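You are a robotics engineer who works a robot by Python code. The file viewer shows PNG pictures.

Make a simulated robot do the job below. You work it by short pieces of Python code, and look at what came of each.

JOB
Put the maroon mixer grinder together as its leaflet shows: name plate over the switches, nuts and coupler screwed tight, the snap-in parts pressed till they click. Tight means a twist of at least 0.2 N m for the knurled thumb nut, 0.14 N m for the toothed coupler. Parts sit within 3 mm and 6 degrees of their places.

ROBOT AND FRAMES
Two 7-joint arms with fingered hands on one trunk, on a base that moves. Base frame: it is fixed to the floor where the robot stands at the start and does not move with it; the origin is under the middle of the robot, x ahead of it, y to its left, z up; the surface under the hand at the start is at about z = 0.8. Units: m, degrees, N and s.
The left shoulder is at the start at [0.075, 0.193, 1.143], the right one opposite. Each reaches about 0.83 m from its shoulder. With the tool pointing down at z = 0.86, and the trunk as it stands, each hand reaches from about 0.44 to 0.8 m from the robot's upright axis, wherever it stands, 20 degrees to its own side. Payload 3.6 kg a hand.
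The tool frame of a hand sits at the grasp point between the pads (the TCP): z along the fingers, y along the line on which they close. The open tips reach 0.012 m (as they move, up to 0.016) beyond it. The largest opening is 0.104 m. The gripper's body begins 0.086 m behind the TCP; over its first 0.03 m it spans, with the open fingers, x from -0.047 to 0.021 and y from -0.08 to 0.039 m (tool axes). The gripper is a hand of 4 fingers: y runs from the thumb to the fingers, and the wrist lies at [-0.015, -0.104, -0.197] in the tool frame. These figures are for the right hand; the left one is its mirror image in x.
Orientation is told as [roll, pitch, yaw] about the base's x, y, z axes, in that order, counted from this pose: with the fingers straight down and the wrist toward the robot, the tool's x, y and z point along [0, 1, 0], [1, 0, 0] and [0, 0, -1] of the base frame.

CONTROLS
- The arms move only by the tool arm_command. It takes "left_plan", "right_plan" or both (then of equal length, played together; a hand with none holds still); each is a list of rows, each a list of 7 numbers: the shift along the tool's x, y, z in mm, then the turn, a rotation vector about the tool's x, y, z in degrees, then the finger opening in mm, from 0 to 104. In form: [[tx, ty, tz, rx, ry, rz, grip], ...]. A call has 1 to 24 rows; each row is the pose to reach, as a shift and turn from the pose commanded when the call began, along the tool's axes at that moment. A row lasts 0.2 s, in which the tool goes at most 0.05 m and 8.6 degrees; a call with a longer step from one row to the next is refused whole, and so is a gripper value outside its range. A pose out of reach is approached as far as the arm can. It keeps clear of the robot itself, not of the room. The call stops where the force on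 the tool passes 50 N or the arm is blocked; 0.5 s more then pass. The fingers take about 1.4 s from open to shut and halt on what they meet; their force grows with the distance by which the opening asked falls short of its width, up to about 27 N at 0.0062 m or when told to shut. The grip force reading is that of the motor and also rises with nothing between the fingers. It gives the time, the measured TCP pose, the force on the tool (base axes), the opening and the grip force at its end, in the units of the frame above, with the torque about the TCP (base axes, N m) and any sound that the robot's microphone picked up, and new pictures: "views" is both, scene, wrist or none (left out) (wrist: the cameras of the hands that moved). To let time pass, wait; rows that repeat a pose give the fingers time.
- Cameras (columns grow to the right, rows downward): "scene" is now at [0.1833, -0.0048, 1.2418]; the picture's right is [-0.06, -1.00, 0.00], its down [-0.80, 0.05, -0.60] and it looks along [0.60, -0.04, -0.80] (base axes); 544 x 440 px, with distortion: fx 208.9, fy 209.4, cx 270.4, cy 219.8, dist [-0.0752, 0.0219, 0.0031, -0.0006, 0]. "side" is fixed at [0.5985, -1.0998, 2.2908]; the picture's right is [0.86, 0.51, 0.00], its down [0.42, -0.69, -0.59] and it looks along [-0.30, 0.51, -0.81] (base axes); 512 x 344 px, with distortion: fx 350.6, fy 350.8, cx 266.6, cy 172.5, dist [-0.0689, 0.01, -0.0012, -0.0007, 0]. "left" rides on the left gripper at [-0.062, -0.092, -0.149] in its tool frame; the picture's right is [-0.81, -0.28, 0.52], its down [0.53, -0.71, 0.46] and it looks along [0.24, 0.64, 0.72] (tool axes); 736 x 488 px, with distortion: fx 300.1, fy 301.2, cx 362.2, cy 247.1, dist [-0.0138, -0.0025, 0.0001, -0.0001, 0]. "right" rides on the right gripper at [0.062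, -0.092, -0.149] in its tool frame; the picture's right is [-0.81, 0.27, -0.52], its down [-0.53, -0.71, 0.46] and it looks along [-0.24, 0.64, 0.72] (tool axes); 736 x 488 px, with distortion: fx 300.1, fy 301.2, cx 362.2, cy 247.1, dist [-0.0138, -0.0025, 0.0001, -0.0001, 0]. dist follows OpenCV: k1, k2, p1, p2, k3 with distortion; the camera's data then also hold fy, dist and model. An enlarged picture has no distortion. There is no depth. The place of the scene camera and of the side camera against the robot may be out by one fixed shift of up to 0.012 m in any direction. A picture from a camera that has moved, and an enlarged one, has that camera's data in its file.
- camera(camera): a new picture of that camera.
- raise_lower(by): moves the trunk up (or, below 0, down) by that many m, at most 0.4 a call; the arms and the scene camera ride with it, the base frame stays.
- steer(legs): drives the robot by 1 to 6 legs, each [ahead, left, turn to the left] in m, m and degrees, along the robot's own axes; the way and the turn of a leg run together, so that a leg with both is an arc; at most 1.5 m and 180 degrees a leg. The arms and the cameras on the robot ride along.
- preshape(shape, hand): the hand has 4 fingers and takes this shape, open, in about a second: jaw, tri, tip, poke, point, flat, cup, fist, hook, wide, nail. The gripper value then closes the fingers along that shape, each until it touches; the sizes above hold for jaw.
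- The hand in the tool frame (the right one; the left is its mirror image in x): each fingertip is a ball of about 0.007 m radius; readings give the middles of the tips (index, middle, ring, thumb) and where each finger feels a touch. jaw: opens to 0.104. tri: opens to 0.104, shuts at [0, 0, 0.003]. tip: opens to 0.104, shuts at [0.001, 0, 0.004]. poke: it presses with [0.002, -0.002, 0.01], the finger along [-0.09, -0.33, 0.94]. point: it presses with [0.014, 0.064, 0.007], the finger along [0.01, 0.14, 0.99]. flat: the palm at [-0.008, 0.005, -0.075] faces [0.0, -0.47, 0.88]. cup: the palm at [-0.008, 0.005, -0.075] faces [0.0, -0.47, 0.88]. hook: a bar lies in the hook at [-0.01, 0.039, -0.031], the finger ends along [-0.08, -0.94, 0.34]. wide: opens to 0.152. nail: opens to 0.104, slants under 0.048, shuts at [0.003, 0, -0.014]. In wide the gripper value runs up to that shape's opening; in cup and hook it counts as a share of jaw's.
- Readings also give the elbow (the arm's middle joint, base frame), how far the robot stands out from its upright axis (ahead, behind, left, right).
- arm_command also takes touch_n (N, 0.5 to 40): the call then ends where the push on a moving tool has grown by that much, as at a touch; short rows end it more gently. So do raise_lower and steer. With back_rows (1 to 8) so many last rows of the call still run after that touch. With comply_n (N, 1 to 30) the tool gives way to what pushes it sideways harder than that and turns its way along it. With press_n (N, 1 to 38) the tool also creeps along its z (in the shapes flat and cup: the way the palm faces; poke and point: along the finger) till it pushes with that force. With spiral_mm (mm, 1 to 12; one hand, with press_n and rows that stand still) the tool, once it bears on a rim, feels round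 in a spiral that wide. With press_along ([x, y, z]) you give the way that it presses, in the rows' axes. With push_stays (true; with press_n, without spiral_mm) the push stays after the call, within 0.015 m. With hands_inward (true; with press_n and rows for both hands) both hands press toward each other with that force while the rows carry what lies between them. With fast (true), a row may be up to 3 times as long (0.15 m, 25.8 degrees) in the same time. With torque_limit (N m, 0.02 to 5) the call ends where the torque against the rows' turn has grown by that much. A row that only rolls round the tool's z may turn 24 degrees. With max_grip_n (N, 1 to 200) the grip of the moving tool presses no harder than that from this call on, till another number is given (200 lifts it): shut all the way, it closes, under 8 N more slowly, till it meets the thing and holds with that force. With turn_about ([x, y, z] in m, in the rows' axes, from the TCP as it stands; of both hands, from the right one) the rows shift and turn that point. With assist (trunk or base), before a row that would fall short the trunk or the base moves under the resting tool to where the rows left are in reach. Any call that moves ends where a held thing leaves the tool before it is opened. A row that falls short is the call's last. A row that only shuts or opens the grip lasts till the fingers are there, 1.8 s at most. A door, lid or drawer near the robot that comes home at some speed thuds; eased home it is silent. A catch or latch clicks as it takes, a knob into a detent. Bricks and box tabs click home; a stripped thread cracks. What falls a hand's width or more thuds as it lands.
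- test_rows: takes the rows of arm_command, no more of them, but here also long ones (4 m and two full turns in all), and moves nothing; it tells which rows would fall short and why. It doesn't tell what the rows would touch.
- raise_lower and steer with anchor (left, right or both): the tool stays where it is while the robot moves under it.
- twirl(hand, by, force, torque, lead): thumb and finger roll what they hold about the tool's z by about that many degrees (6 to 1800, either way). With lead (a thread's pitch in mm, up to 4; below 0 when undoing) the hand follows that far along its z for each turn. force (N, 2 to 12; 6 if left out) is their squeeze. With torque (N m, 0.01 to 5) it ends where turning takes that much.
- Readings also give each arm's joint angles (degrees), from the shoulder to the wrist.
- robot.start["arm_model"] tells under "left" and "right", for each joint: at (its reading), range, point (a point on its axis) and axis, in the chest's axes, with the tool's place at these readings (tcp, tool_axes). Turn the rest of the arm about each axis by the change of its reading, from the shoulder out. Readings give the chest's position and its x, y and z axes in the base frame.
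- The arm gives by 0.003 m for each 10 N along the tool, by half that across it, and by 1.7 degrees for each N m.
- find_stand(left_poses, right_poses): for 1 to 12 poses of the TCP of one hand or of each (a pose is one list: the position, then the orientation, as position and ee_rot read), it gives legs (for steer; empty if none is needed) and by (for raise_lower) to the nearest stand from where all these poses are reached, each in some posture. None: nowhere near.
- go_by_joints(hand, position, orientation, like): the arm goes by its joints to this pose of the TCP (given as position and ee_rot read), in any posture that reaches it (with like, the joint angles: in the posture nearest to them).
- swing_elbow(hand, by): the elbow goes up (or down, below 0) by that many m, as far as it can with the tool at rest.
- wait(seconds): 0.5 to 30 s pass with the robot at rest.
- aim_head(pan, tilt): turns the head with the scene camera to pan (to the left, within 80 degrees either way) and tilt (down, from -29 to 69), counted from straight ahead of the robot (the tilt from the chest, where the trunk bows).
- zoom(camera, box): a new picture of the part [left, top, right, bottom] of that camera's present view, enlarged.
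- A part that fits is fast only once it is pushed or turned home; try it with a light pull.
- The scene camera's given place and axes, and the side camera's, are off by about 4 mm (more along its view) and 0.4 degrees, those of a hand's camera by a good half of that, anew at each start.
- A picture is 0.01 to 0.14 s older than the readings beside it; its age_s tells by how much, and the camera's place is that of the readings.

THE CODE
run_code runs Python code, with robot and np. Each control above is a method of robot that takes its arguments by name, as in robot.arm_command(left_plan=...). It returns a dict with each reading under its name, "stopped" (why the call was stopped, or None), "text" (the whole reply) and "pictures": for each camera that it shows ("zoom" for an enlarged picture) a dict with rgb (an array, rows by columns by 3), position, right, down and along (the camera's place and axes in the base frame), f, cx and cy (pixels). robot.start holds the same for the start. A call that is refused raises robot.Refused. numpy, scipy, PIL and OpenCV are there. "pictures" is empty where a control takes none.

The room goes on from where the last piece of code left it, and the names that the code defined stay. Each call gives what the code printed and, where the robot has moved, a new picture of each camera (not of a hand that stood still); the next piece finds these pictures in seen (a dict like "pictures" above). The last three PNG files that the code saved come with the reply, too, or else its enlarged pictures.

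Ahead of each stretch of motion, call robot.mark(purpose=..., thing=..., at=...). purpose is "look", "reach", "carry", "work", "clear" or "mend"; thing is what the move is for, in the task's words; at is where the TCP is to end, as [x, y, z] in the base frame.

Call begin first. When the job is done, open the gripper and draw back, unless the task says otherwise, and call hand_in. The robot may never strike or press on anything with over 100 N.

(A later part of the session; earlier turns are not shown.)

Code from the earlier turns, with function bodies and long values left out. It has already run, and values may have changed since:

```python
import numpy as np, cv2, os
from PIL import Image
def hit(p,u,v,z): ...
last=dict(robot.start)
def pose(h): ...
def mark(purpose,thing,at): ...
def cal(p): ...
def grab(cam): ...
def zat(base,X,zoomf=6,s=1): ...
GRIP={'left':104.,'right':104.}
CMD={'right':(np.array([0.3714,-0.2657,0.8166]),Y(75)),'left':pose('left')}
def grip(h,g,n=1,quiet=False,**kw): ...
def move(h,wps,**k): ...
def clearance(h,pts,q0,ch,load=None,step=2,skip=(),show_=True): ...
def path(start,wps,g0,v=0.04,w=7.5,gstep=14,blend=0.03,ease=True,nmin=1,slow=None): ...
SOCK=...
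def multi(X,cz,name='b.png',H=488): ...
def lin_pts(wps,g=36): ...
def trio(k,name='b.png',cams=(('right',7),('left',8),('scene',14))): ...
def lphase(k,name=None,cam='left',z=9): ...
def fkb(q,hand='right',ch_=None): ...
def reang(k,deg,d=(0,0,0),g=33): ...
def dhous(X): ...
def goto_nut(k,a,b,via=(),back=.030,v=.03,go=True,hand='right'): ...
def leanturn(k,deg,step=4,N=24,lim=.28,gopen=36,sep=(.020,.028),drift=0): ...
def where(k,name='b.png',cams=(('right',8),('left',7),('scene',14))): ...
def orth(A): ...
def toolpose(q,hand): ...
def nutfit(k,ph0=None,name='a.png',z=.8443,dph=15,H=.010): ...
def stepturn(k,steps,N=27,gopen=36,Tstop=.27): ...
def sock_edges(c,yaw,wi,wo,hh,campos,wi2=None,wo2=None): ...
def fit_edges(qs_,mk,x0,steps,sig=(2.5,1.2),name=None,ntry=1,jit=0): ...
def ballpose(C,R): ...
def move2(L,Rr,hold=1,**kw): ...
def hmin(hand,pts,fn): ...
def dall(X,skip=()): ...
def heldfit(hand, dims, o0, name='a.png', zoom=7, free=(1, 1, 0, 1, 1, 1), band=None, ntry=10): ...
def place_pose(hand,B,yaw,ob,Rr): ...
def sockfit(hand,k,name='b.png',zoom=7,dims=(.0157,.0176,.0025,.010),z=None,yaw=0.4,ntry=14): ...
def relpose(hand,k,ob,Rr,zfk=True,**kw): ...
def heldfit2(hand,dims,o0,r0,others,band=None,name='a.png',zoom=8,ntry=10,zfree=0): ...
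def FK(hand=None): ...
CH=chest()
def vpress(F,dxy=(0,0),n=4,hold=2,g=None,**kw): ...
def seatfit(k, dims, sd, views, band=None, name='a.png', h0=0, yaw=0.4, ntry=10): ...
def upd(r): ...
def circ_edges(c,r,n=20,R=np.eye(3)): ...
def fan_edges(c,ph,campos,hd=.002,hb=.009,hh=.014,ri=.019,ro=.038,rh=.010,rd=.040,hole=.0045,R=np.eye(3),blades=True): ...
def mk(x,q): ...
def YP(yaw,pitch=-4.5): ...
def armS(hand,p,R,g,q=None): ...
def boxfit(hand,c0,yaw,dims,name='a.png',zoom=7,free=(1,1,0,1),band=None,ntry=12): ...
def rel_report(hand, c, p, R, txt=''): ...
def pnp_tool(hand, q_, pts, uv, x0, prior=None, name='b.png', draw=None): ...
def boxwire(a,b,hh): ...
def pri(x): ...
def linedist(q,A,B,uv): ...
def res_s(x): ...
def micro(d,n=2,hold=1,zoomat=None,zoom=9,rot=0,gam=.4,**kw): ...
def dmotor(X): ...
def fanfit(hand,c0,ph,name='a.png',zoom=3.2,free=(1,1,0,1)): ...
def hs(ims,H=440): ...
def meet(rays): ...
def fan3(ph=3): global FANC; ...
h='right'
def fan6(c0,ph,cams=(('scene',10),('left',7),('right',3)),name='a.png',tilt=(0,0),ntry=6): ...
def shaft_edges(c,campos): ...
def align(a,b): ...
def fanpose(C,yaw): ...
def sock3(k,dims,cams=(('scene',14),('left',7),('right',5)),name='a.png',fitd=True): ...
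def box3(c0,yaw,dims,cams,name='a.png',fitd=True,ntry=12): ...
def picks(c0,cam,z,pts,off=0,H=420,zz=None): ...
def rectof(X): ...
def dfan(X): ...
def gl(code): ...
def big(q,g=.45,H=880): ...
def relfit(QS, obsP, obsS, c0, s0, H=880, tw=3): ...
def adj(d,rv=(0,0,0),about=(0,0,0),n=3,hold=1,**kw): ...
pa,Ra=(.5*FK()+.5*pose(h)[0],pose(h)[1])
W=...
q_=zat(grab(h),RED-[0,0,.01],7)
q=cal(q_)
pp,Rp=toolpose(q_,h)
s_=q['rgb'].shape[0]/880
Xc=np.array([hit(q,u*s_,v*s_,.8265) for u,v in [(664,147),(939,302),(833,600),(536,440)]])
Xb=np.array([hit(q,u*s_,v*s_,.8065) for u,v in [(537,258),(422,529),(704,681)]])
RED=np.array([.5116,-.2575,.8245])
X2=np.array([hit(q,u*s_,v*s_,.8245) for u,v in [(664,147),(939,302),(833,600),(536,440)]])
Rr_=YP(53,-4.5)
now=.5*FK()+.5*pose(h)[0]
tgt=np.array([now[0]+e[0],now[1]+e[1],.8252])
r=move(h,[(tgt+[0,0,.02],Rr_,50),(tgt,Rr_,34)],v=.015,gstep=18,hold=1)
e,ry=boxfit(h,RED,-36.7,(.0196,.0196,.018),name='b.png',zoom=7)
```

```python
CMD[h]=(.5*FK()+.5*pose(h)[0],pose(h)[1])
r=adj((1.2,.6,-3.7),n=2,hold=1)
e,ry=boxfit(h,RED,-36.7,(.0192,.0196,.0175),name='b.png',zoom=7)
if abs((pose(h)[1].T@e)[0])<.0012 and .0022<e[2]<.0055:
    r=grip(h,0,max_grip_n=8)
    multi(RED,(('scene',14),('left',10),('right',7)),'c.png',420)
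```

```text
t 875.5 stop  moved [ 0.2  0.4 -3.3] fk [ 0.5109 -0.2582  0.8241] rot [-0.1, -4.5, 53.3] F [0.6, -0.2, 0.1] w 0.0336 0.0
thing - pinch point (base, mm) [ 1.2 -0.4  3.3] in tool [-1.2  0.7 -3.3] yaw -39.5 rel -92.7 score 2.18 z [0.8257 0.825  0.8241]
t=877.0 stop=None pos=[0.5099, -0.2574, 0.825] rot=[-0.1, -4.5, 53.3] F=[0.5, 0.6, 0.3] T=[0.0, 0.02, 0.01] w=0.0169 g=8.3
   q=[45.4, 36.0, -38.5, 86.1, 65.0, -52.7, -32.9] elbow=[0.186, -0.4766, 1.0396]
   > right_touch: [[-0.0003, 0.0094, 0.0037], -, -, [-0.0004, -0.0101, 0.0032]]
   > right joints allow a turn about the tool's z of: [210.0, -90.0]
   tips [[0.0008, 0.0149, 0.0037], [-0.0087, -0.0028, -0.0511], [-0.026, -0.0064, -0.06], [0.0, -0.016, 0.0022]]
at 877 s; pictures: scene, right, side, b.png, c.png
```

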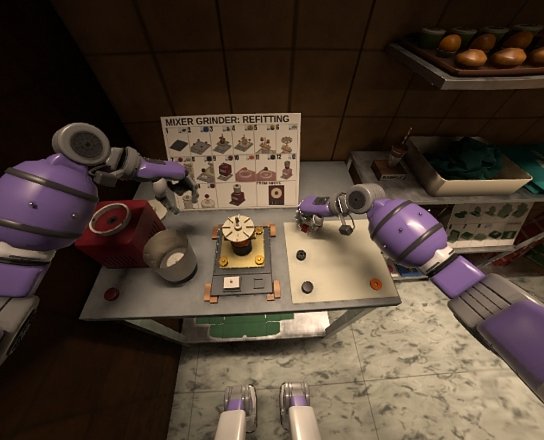

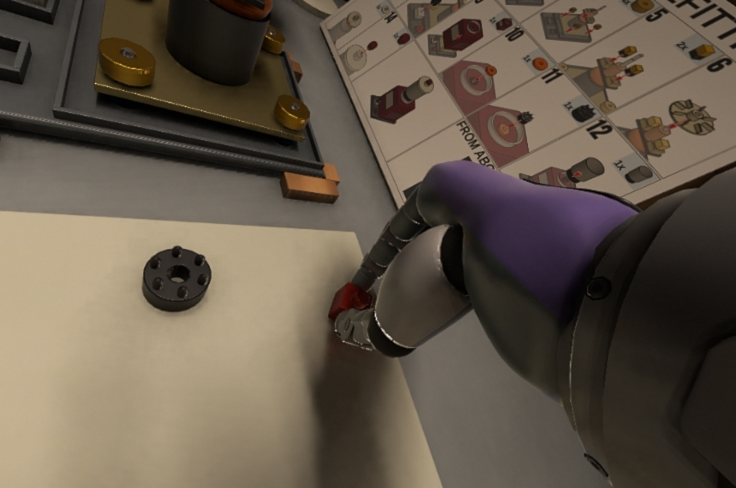

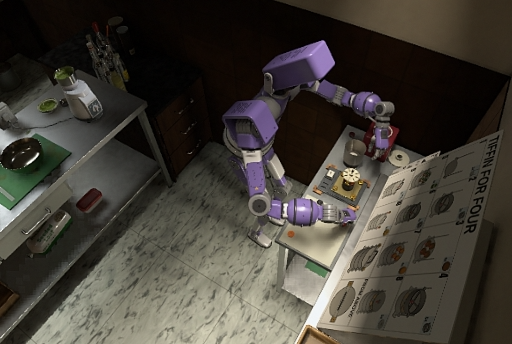

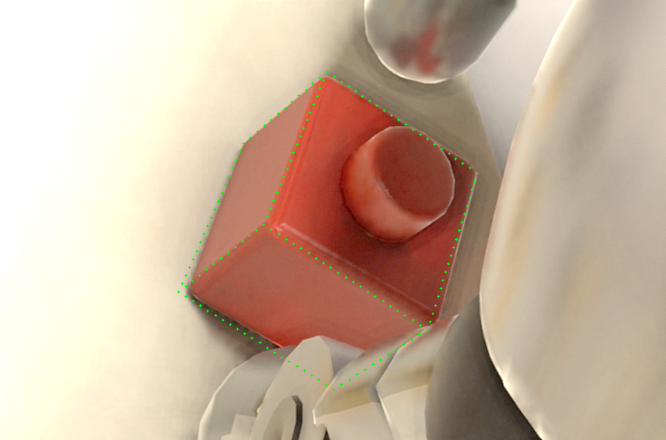

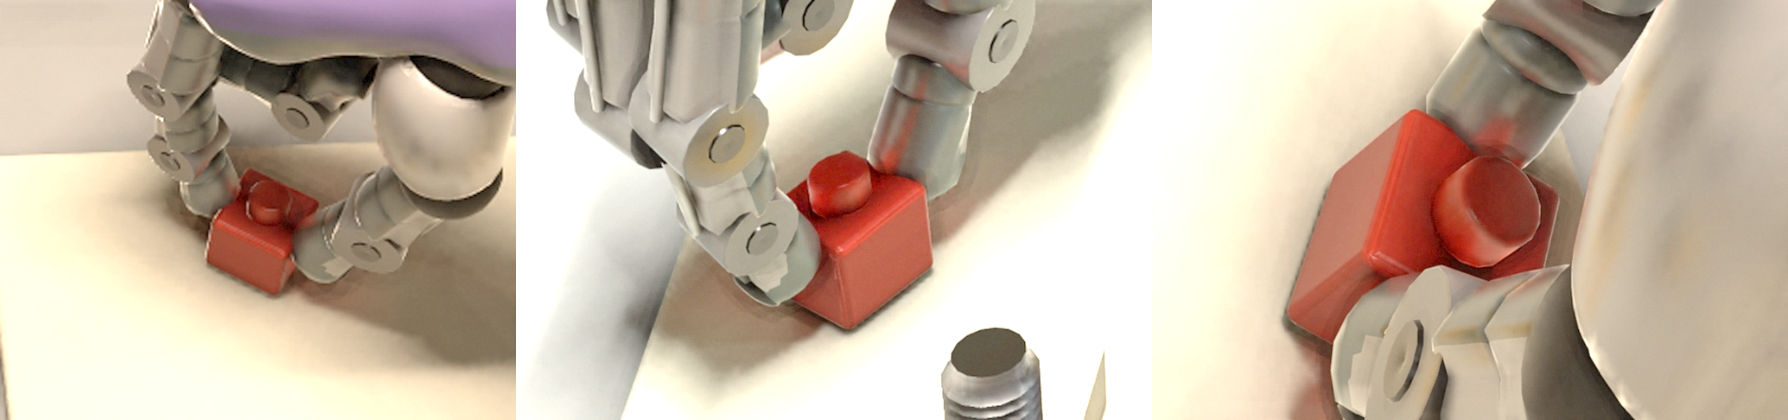

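```python
Rr_=YP(90,-4.5); hov=SOCK['red']+[0,0,.0245]-Rr_@np.array([0,-.0003,.018])*[1,1,0]
pa,Ra=.5*FK()+.5*pose(h)[0],pose(h)[1]; CMD[h]=(pa,Ra)
W=[(pa+[0,0,.045],Ra,0),(np.array([.40,-.245,.872]),YP(70,-4.5),0),(np.array([.34,-.17,.87]),Rr_,0),(hov+[0,-.003,.013],Rr_,0),(hov,Rr_,0)]
pts=path(CMD[h],W,0,v=.03,blend=.025); o=clearance(h,pts,np.array(last['right_joint angles']),CH,show_=False)
mark('carry','red switch',SOCK['red']+[0,0,.012])
r=move(h,W,v=.03,blend=.025,hold=1)
Cq=SOCK['red']+[0,0,.01]
QS=[zat(grab('scene'),Cq,24),zat(grab('right'),Cq,7),zat(grab('left'),Cq,10)]
for q_,n_ in zip(QS,('a.png','b.png','c.png')): Image.fromarray(big(q_)).save(n_)
```

```text
min: wall/pip@12 429, back/ringf@0 307, leaf/tip@0 76, housing/pip@12 266, jar/pip@12 125, table/pip@0 62, motor/ringf@12 41, fan/mcp@12 25, trunk/@12 165 | margin 29 err 0.0
t=880.1 stop=None pos=[0.3364, -0.1086, 0.848] rot=[0.3, -4.4, 89.3] F=[0.3, -1.1, -0.1] T=[0.01, -0.03, -0.01] w=0.0169 g=7.4
   q=[41.6, 32.0, -51.7, 110.7, 63.2, -64.9, -38.0] elbow=[0.173, -0.455, 1.0134]
   > right_touch: [[0.0005, 0.0094, 0.0043], -, -, [0.0003, -0.0102, 0.0033]]
   > right joints allow a turn about the tool's z of: [90.0, -180.0]
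   meas-cmd [-1.   1.7 -0.1]
at 880 s; pictures: scene, right, side, a.png, b.png, c.png
```

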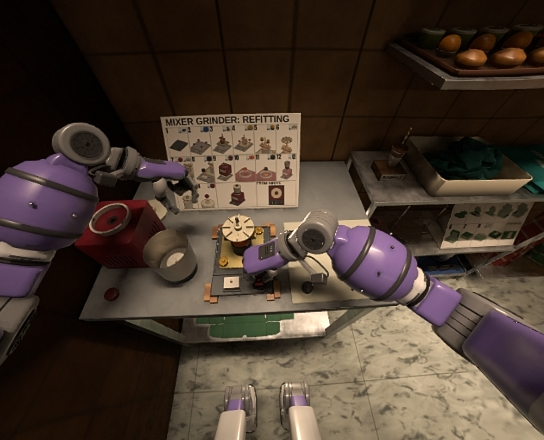

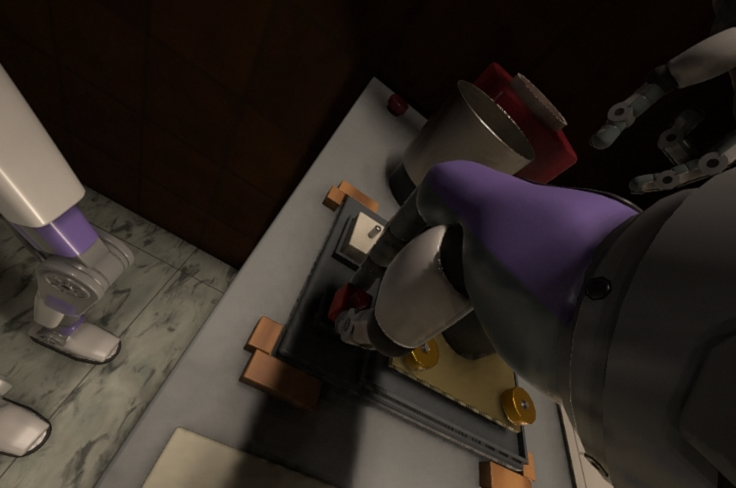

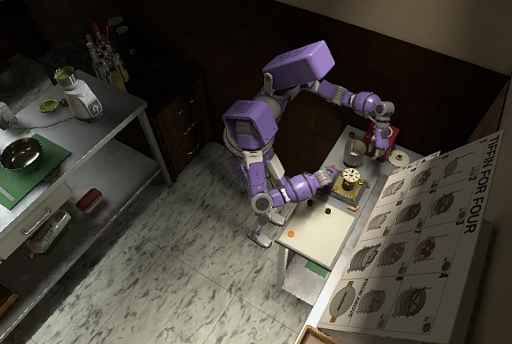

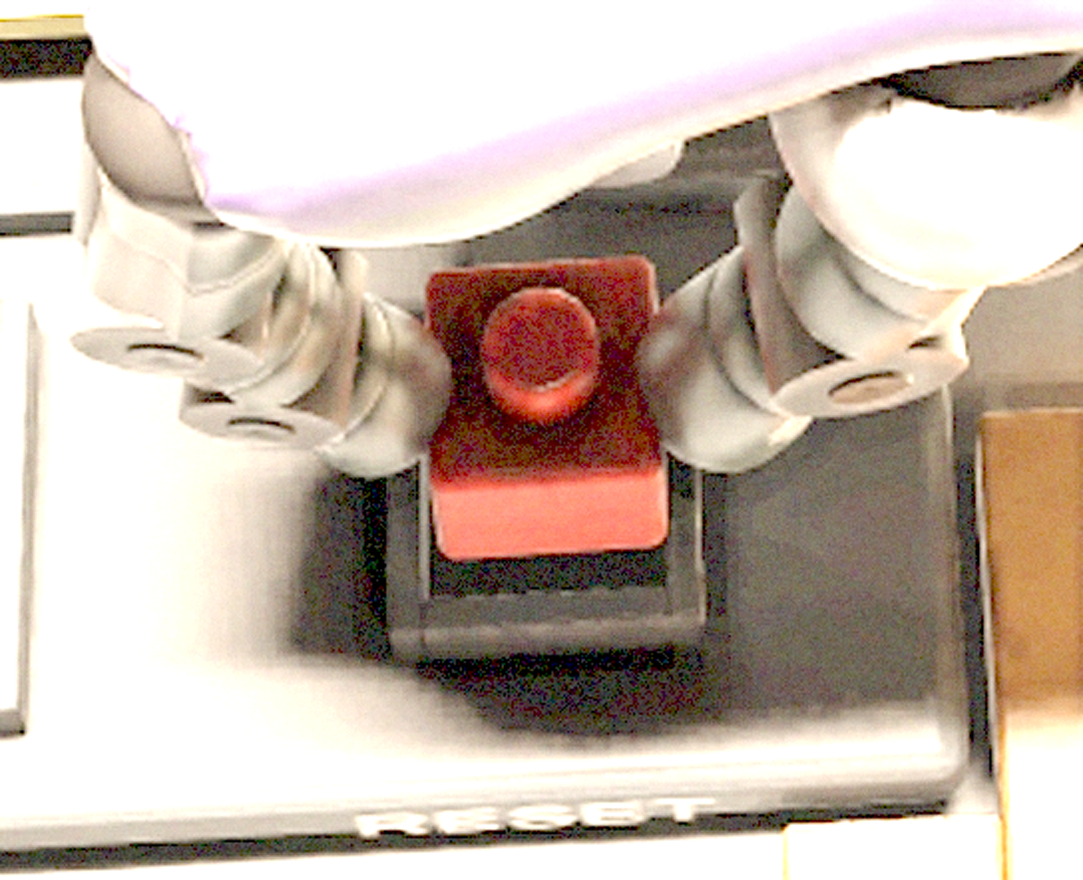

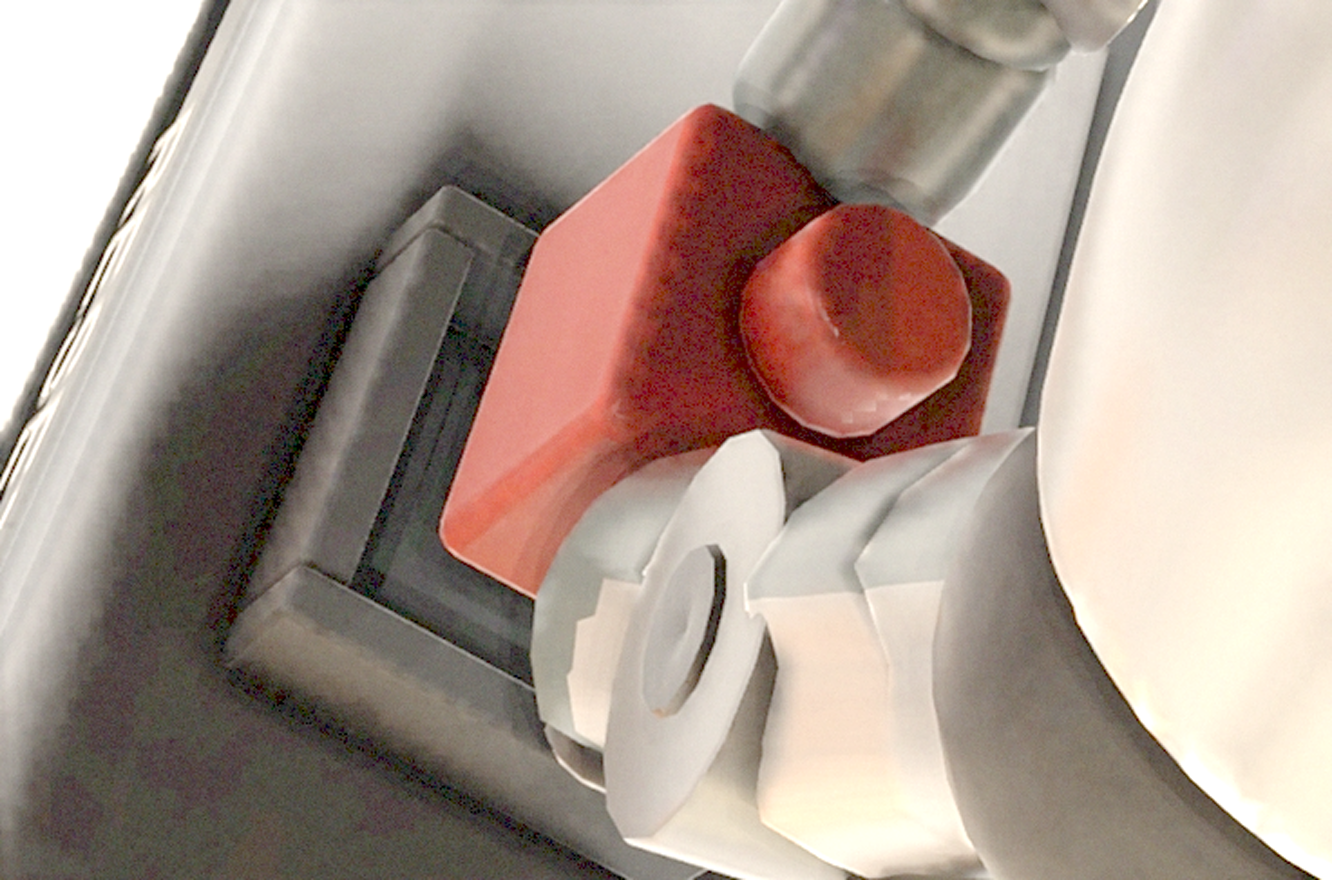

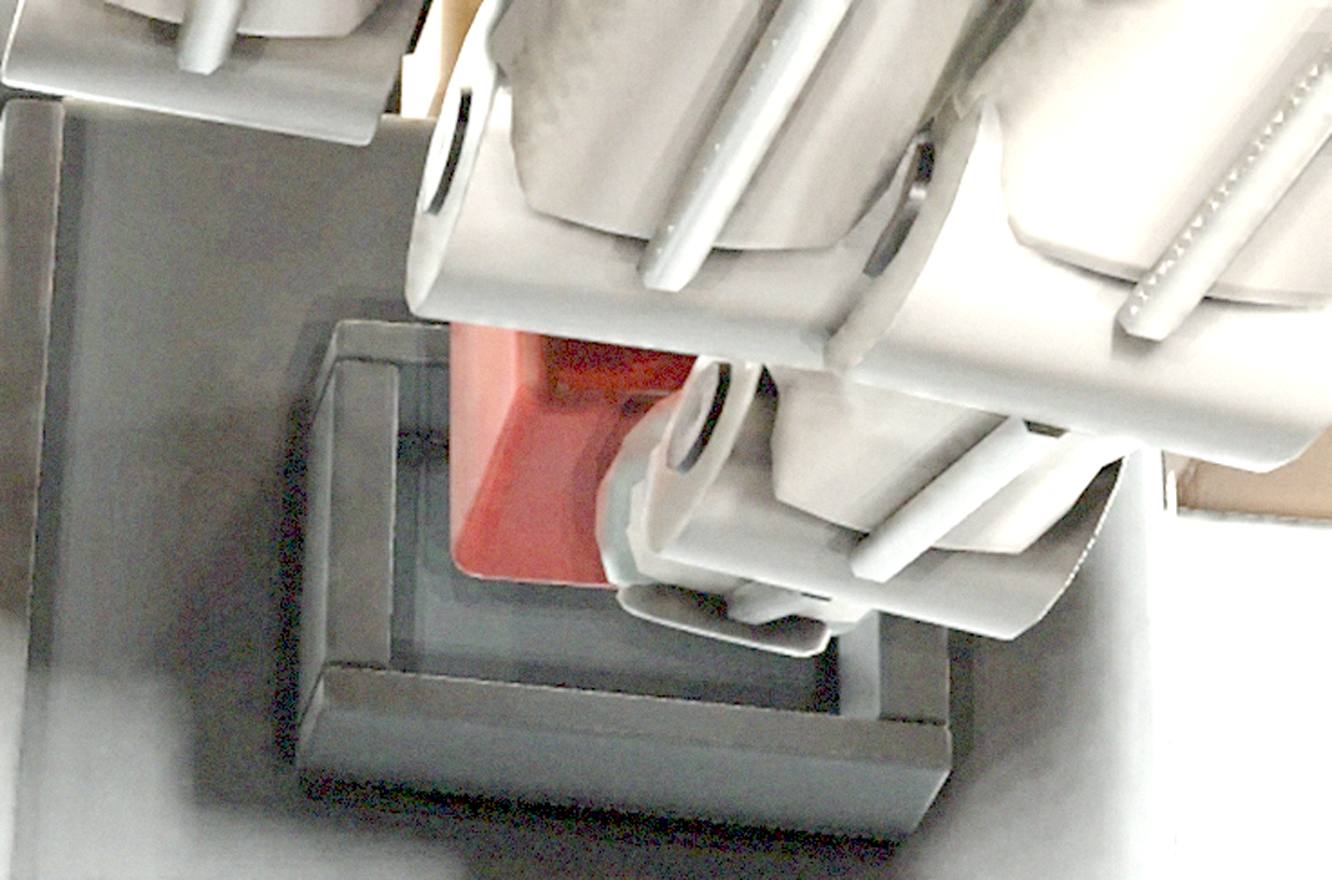

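```python
a_=9.8; H_=17.8; i_=10.8; o_=13.7
oP=[[((-a_,a_,0),(438,562)),((-a_,-a_,0),(668,546)),((a_,a_,H_),(424,270)),((a_,-a_,H_),(652,254)),((-a_,a_,H_),(432,482)),((-a_,-a_,H_),(666,468))],
    [((-a_,a_,H_),(704,98)),((a_,a_,H_),(1016,278)),((-a_,-a_,H_),(603,418)),((-a_,a_,0),(537,238)),((-a_,-a_,0),(436,538))],
    [((a_,a_,0),(451,575)),((a_,a_,H_),(522,396))]]
oS=[[((-i_,i_,0),(429,597)),((-i_,-i_,0),(668,585)),((-o_,o_,0),(390,630)),((-o_,-o_,0),(705,614))],
    [((-o_,o_,0),(448,184)),((-i_,i_,0),(473,252)),((-i_,-i_,0),(350,585)),((-o_,-o_,0),(290,608))],
    [((i_,-i_,0),(397,365)),((i_,i_,0),(391,672)),((-i_,i_,0),(879,717)),((o_,-o_,0),(335,320))]]
d_,r_=relfit(QS,oP,oS,SOCK['red']+[0,0,.007],SOCK['red'])
```

```text
part bottom - seat (mm) [-0.29 -1.01  6.81] rot [0.4 0.9 1.3] seat yaw 0.7 cam off [ 0.6 -0.6  1.1 -0.2  0.8 -0.1] rms 0.22
at 880 s; pictures: none, as the robot has not moved
```

```python
r=adj((.25,.9,-5.3),(0,-.6,-.6),(0,0,.018))
QS=[zat(grab('scene'),Cq,24),zat(grab('right'),Cq,7),zat(grab('left'),Cq,10)]
for q_,n_ in zip(QS,('a.png','b.png','c.png')): Image.fromarray(big(q_)).save(n_)
```

```text
t 881.0 stop  moved [ 0.8 -0.2 -4.6] fk [ 0.3387 -0.1097  0.8421] rot [-0.2, -4.5, 89.5] F [0.3, -0.2, 0.2] w 0.0169 8.0
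at 881 s; pictures: scene, right, side, a.png, b.png, c.png
```

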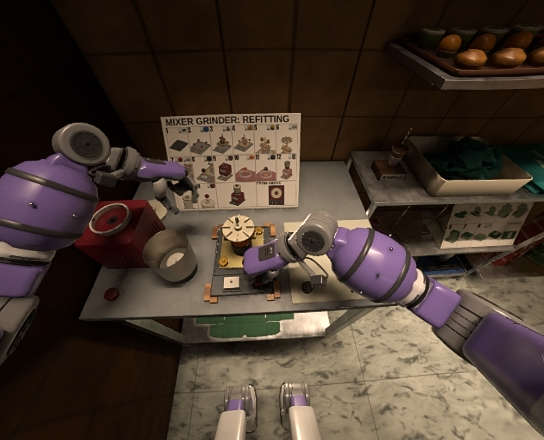

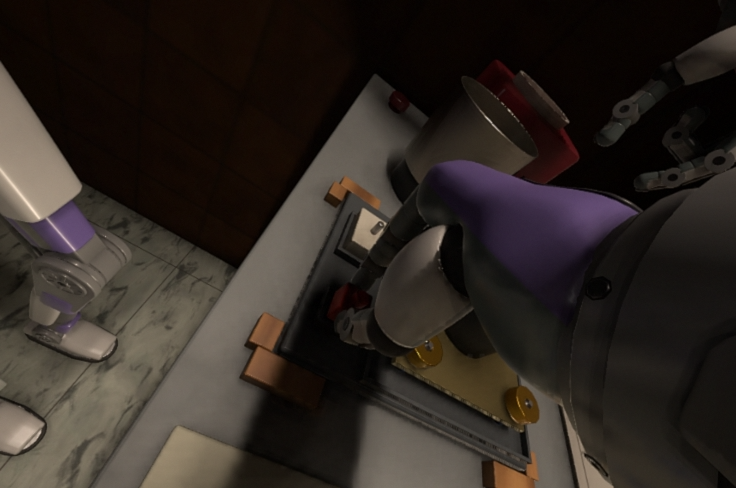

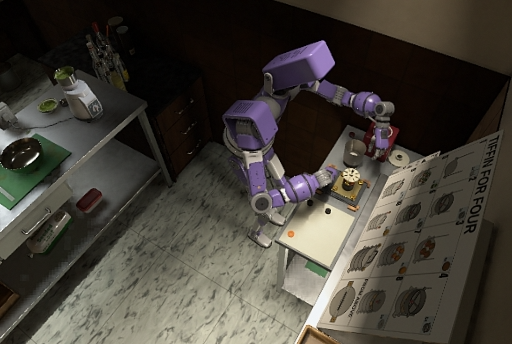

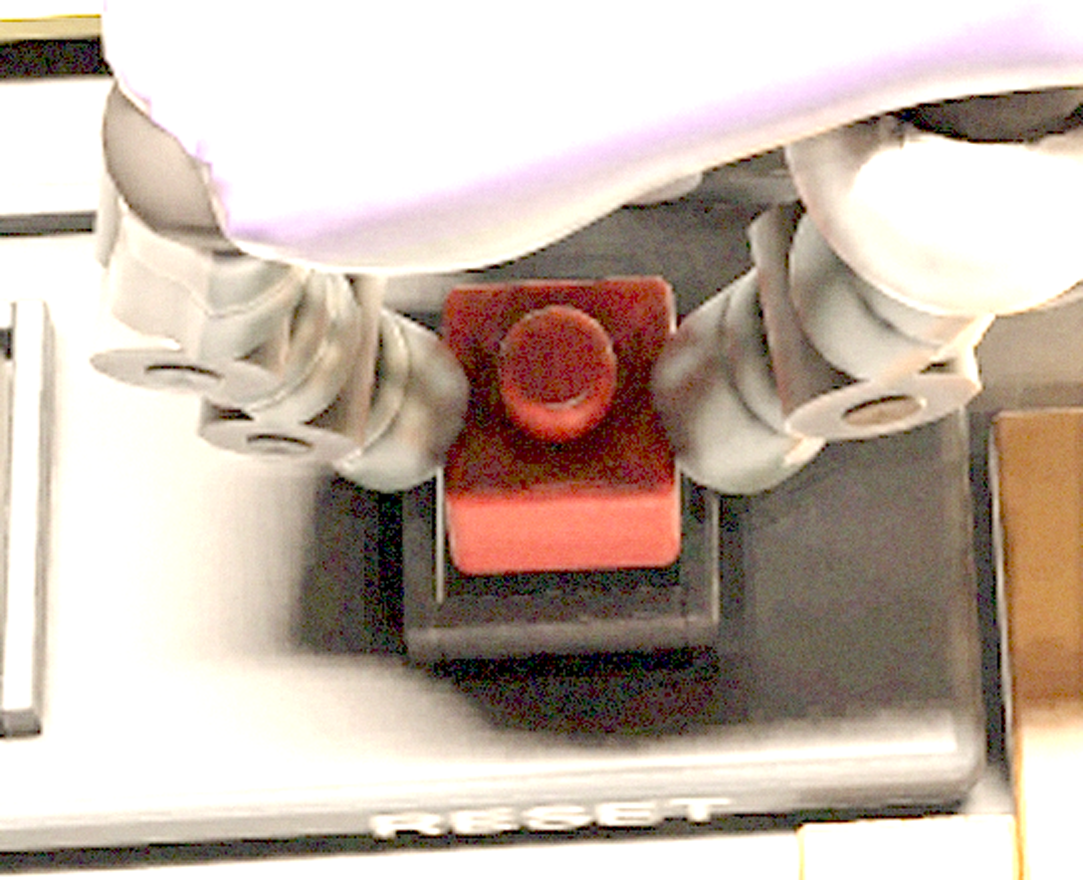

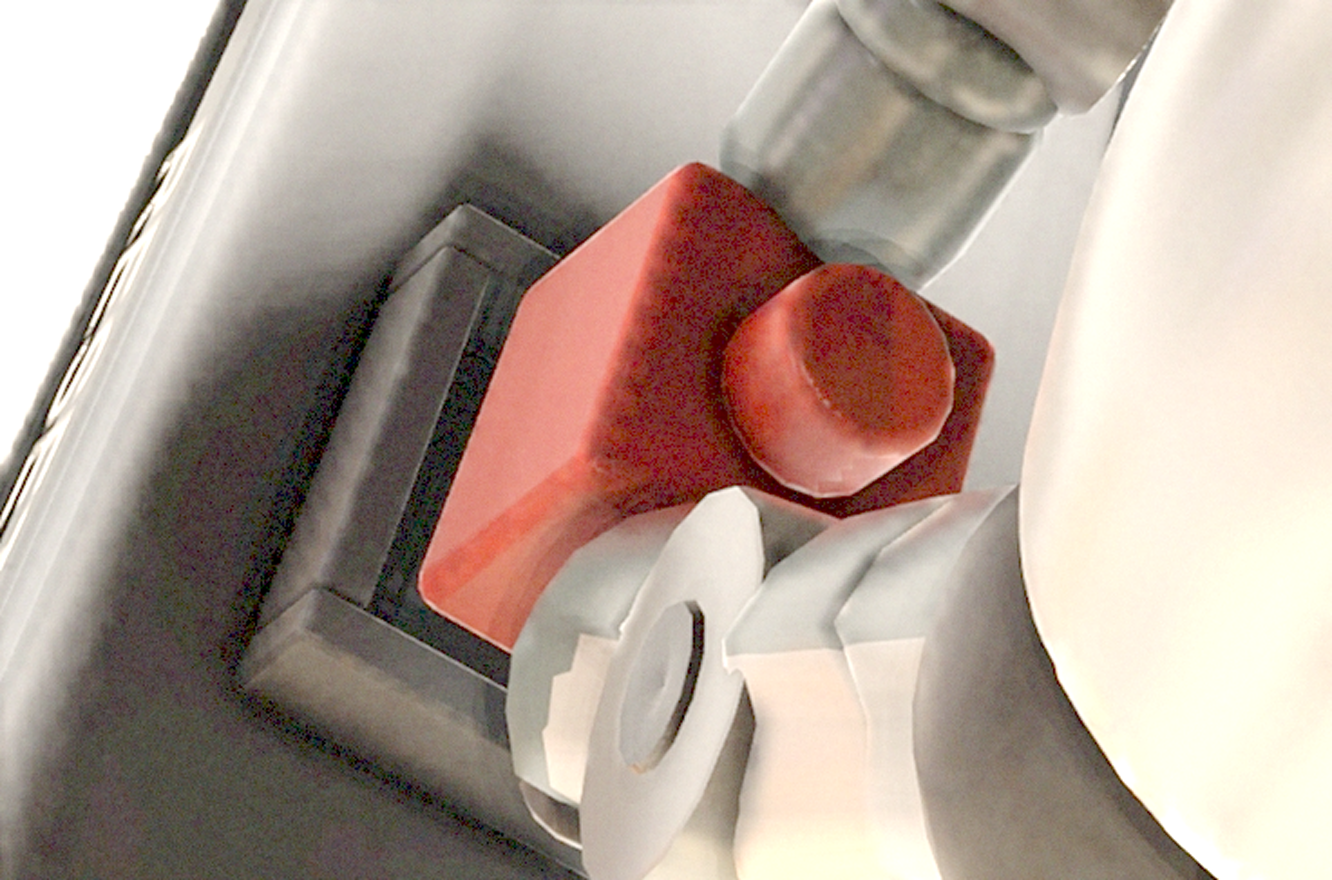

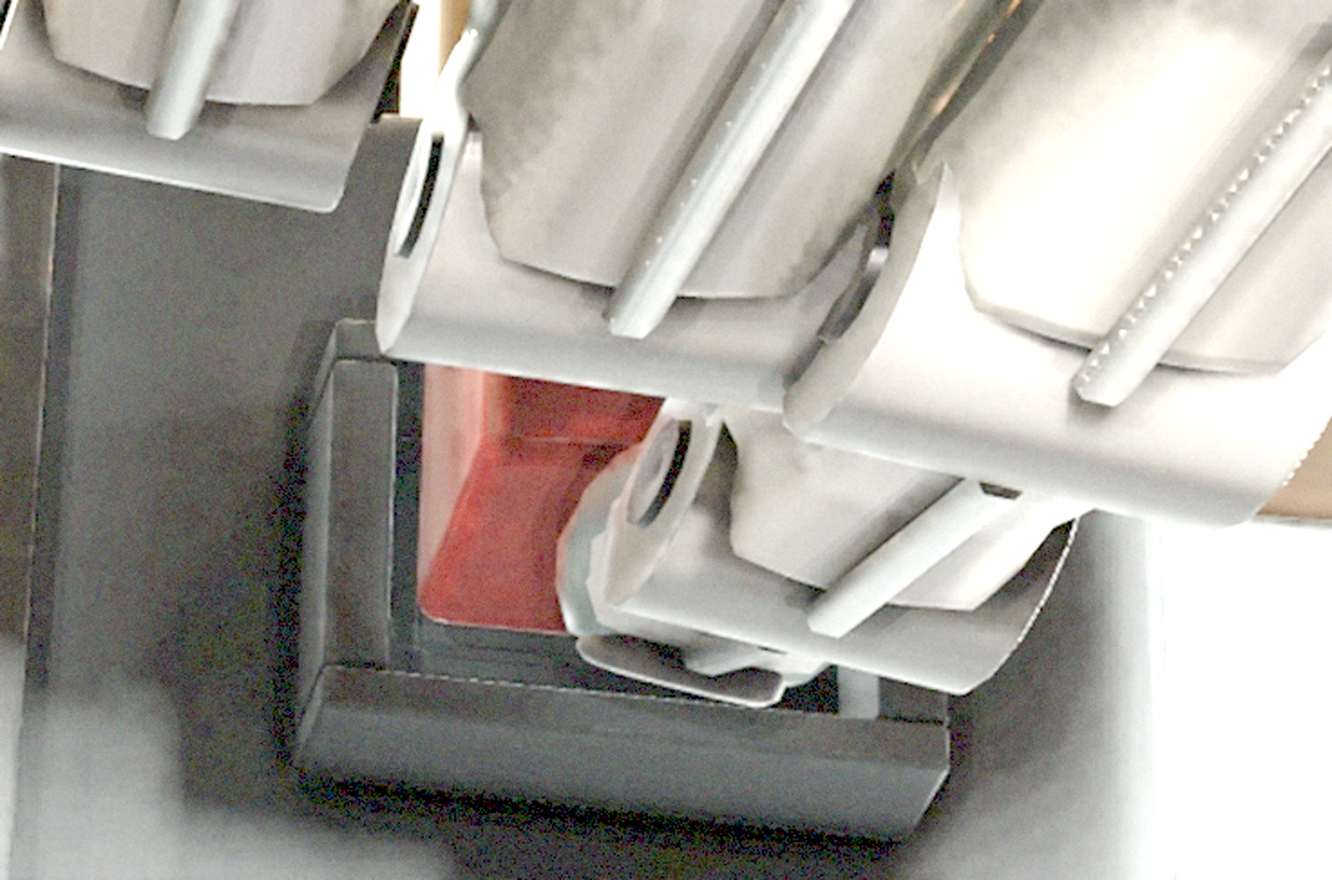

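```python
oP=[[((-a_,a_,0),(454,577)),((-a_,-a_,0),(680,566)),((a_,a_,H_),(444,287)),((a_,-a_,H_),(670,275)),((-a_,a_,H_),(447,497)),((-a_,-a_,H_),(679,486))],
    [((-a_,a_,H_),(688,157)),((a_,a_,H_),(999,342)),((-a_,-a_,H_),(585,474)),((-a_,a_,0),(521,296)),((-a_,-a_,0),(414,593))],
    [((a_,a_,0),(419,619)),((a_,a_,H_),(487,443))]]
oS=[[((-i_,i_,0),(442,597)),((-i_,-i_,0),(681,585)),((-o_,o_,0),(404,630)),((-o_,-o_,0),(718,616))],
    [((-o_,o_,0),(467,202)),((-i_,i_,0),(491,270)),((-i_,-i_,0),(367,610)),((-o_,-o_,0),(306,634))],
    [((i_,-i_,0),(397,365)),((i_,i_,0),(391,672)),((-i_,i_,0),(879,717)),((o_,-o_,0),(335,320))]]
d_,r_=relfit(QS,oP,oS,SOCK['red']+[0,0,.002],SOCK['red'])
```

```text
part bottom - seat (mm) [-0.01 -1.02  1.94] rot [0.5 1.1 0.3] seat yaw 0.7 cam off [ 0.5 -0.6  1.9  0.8  0.9 -0.1] rms 0.22
at 881 s; pictures: none, as the robot has not moved
```

```python
r=adj((0,.9,-.8),n=2)
QS=[zat(grab('scene'),Cq,24),zat(grab('right'),Cq,7),zat(grab('left'),Cq,10)]
Image.fromarray(big(QS[0])).save('a.png'); Image.fromarray(big(QS[2])).save('c.png')
```

```text
t 881.8 stop  moved [-0.5  1.9 -1.3] fk [ 0.3382 -0.1077  0.8408] rot [-0.2, -4.5, 89.5] F [0.2, 0.0, -1.0] w 0.0169 8.2
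at 882 s; pictures: scene, side, a.png, c.png
```

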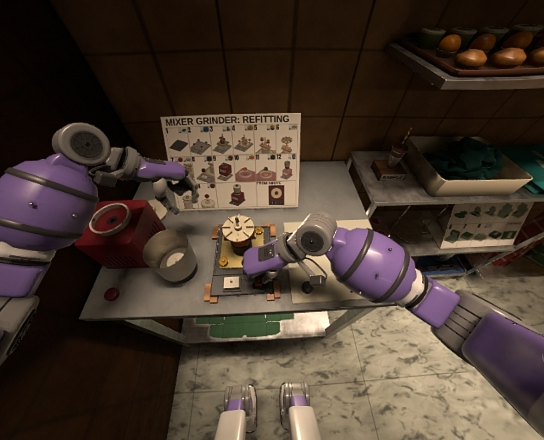

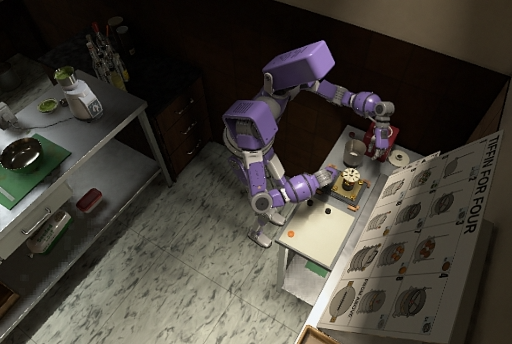

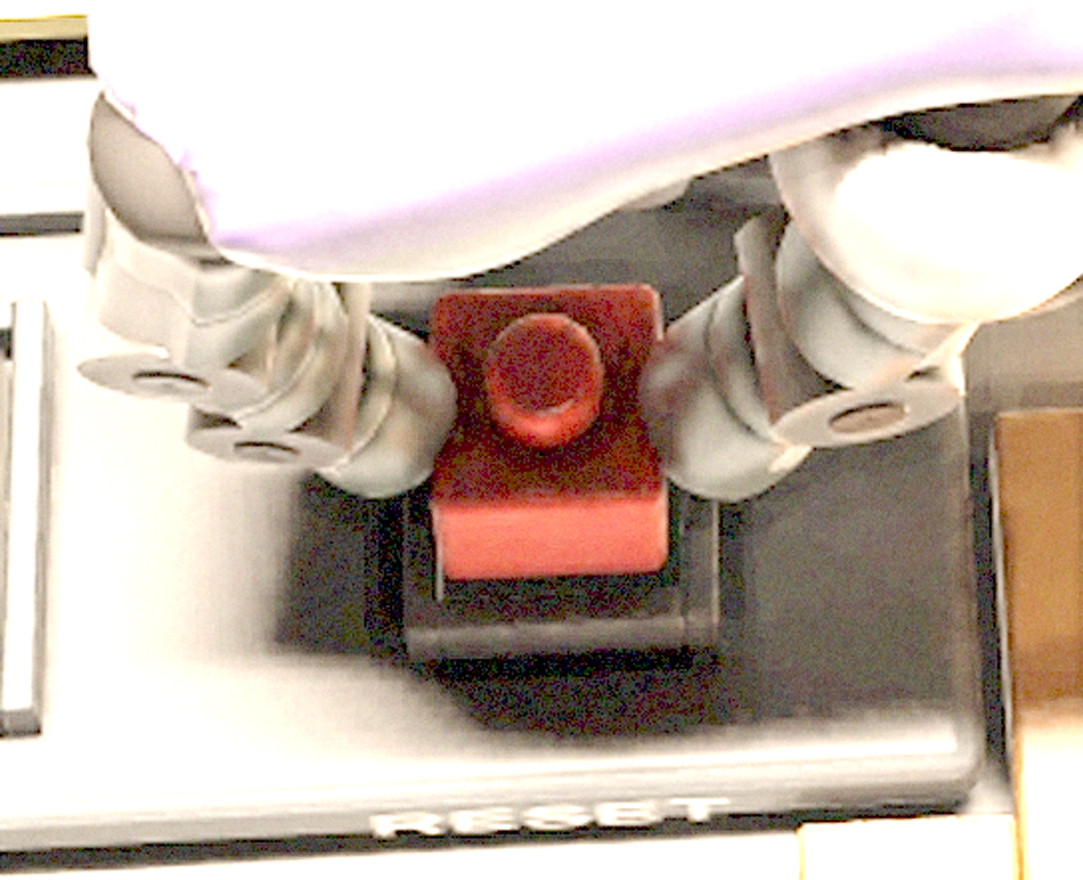

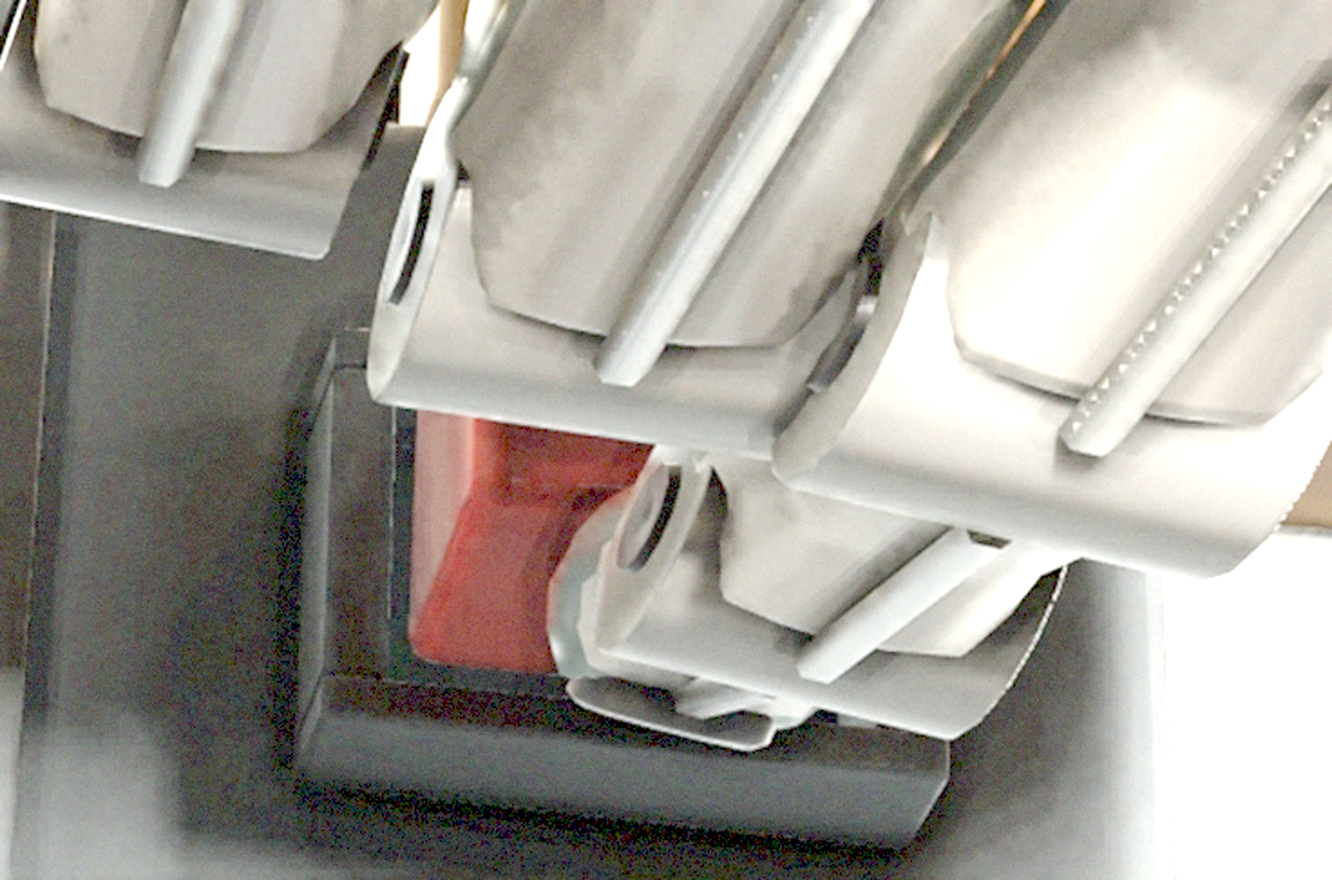

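```python
mark('work','red switch',SOCK['red']+[0,0,.011])
r=adj((0,0,-10.5),n=7,hold=1,touch_n=8)
print(r['right_touch'])
QS=[zat(grab('scene'),Cq,24),zat(grab('right'),Cq,7),zat(grab('left'),Cq,10)]
Image.fromarray(hs([big(q_) for q_ in QS],440)).save('a.png')
```

```text
*** HEARD snap at 883.6
t 883.6 stop  moved [ 0.5  0.  -8.5] fk [ 0.3387 -0.1077  0.8323] rot [-0.3, -4.5, 88.9] F [-0.8, -1.5, 2.6] w 0.0169 7.7
[[0.0002, 0.0097, 0.0038], None, None, [0.0006, -0.0099, 0.0028]]
at 884 s; pictures: scene, right, side, a.png
```

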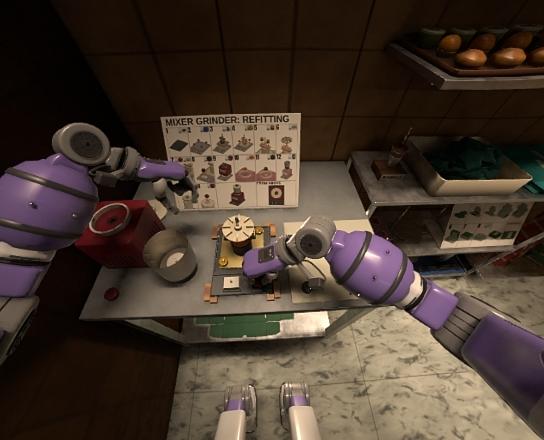

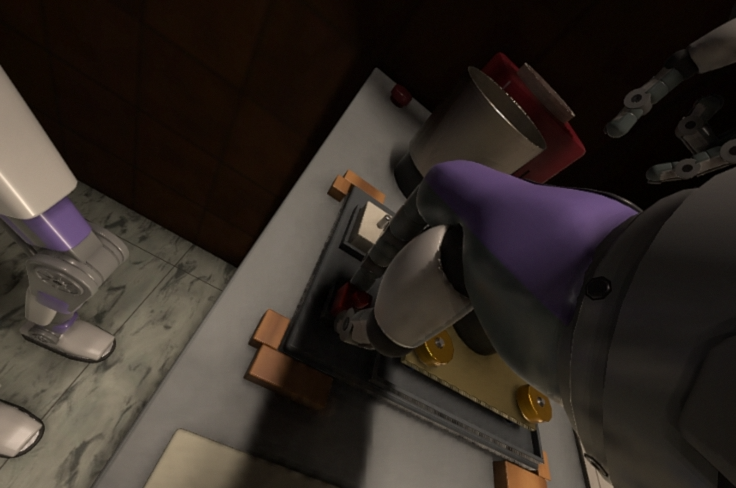

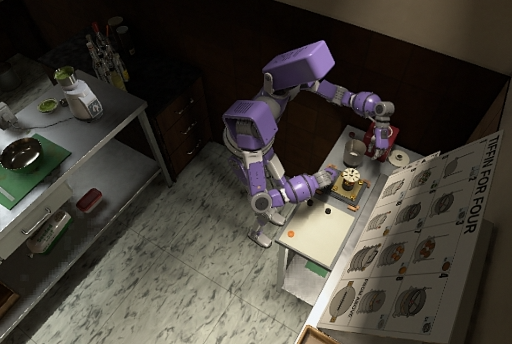

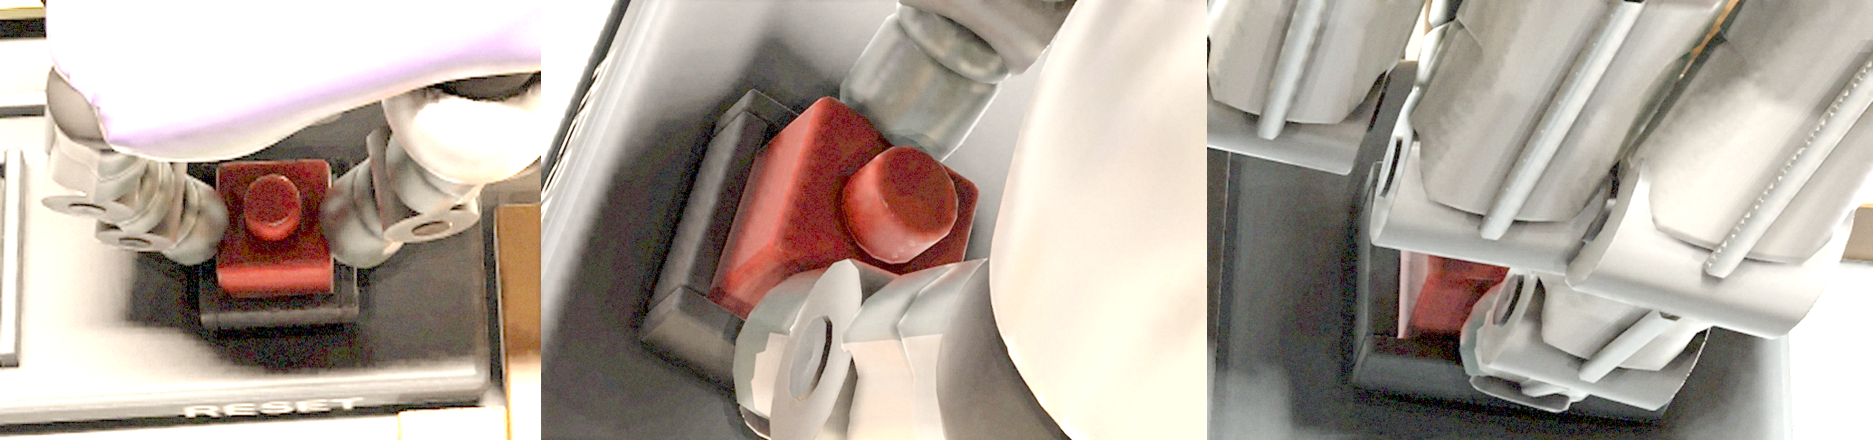

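```python
mark('work','red switch',pose(h)[0]+[0,0,.002])
r=adj((0,0,2.8),n=2,hold=2)
print([l for l in r['text'].split('\n') if 'right_mean' in l],r['right_touch'])
QS=[zat(grab('scene'),Cq,24),zat(grab('right'),Cq,7),zat(grab('left'),Cq,10)]
Image.fromarray(hs([big(q_) for q_ in QS],440)).save('a.png')
KN=np.array([.3208,-.237,.823])
multi(KN-[0,0,.008],(('scene',16),('left',12),('side',16)),'b.png',440)
ims=[robot.zoom(camera='scene',box=b)['pictures']['zoom']['rgb'] for b in ([160,152,214,196],[205,170,305,215])]
Image.fromarray(hs(ims,600)).save('c.png')
```

```text
t 884.5 stop  moved [ 0.2 -0.3  0.6] fk [ 0.3389 -0.108   0.8329] rot [-0.2, -4.4, 89.0] F [-0.1, -1.8, -1.4] w 0.0166 8.4
['right_mean force: [-0.01, -2.16, -1.33]'] [[0.0018, 0.0088, 0.0045], None, None, [0.0017, -0.0113, 0.0036]]
at 885 s; pictures: scene, side, a.png, b.png, c.png
```

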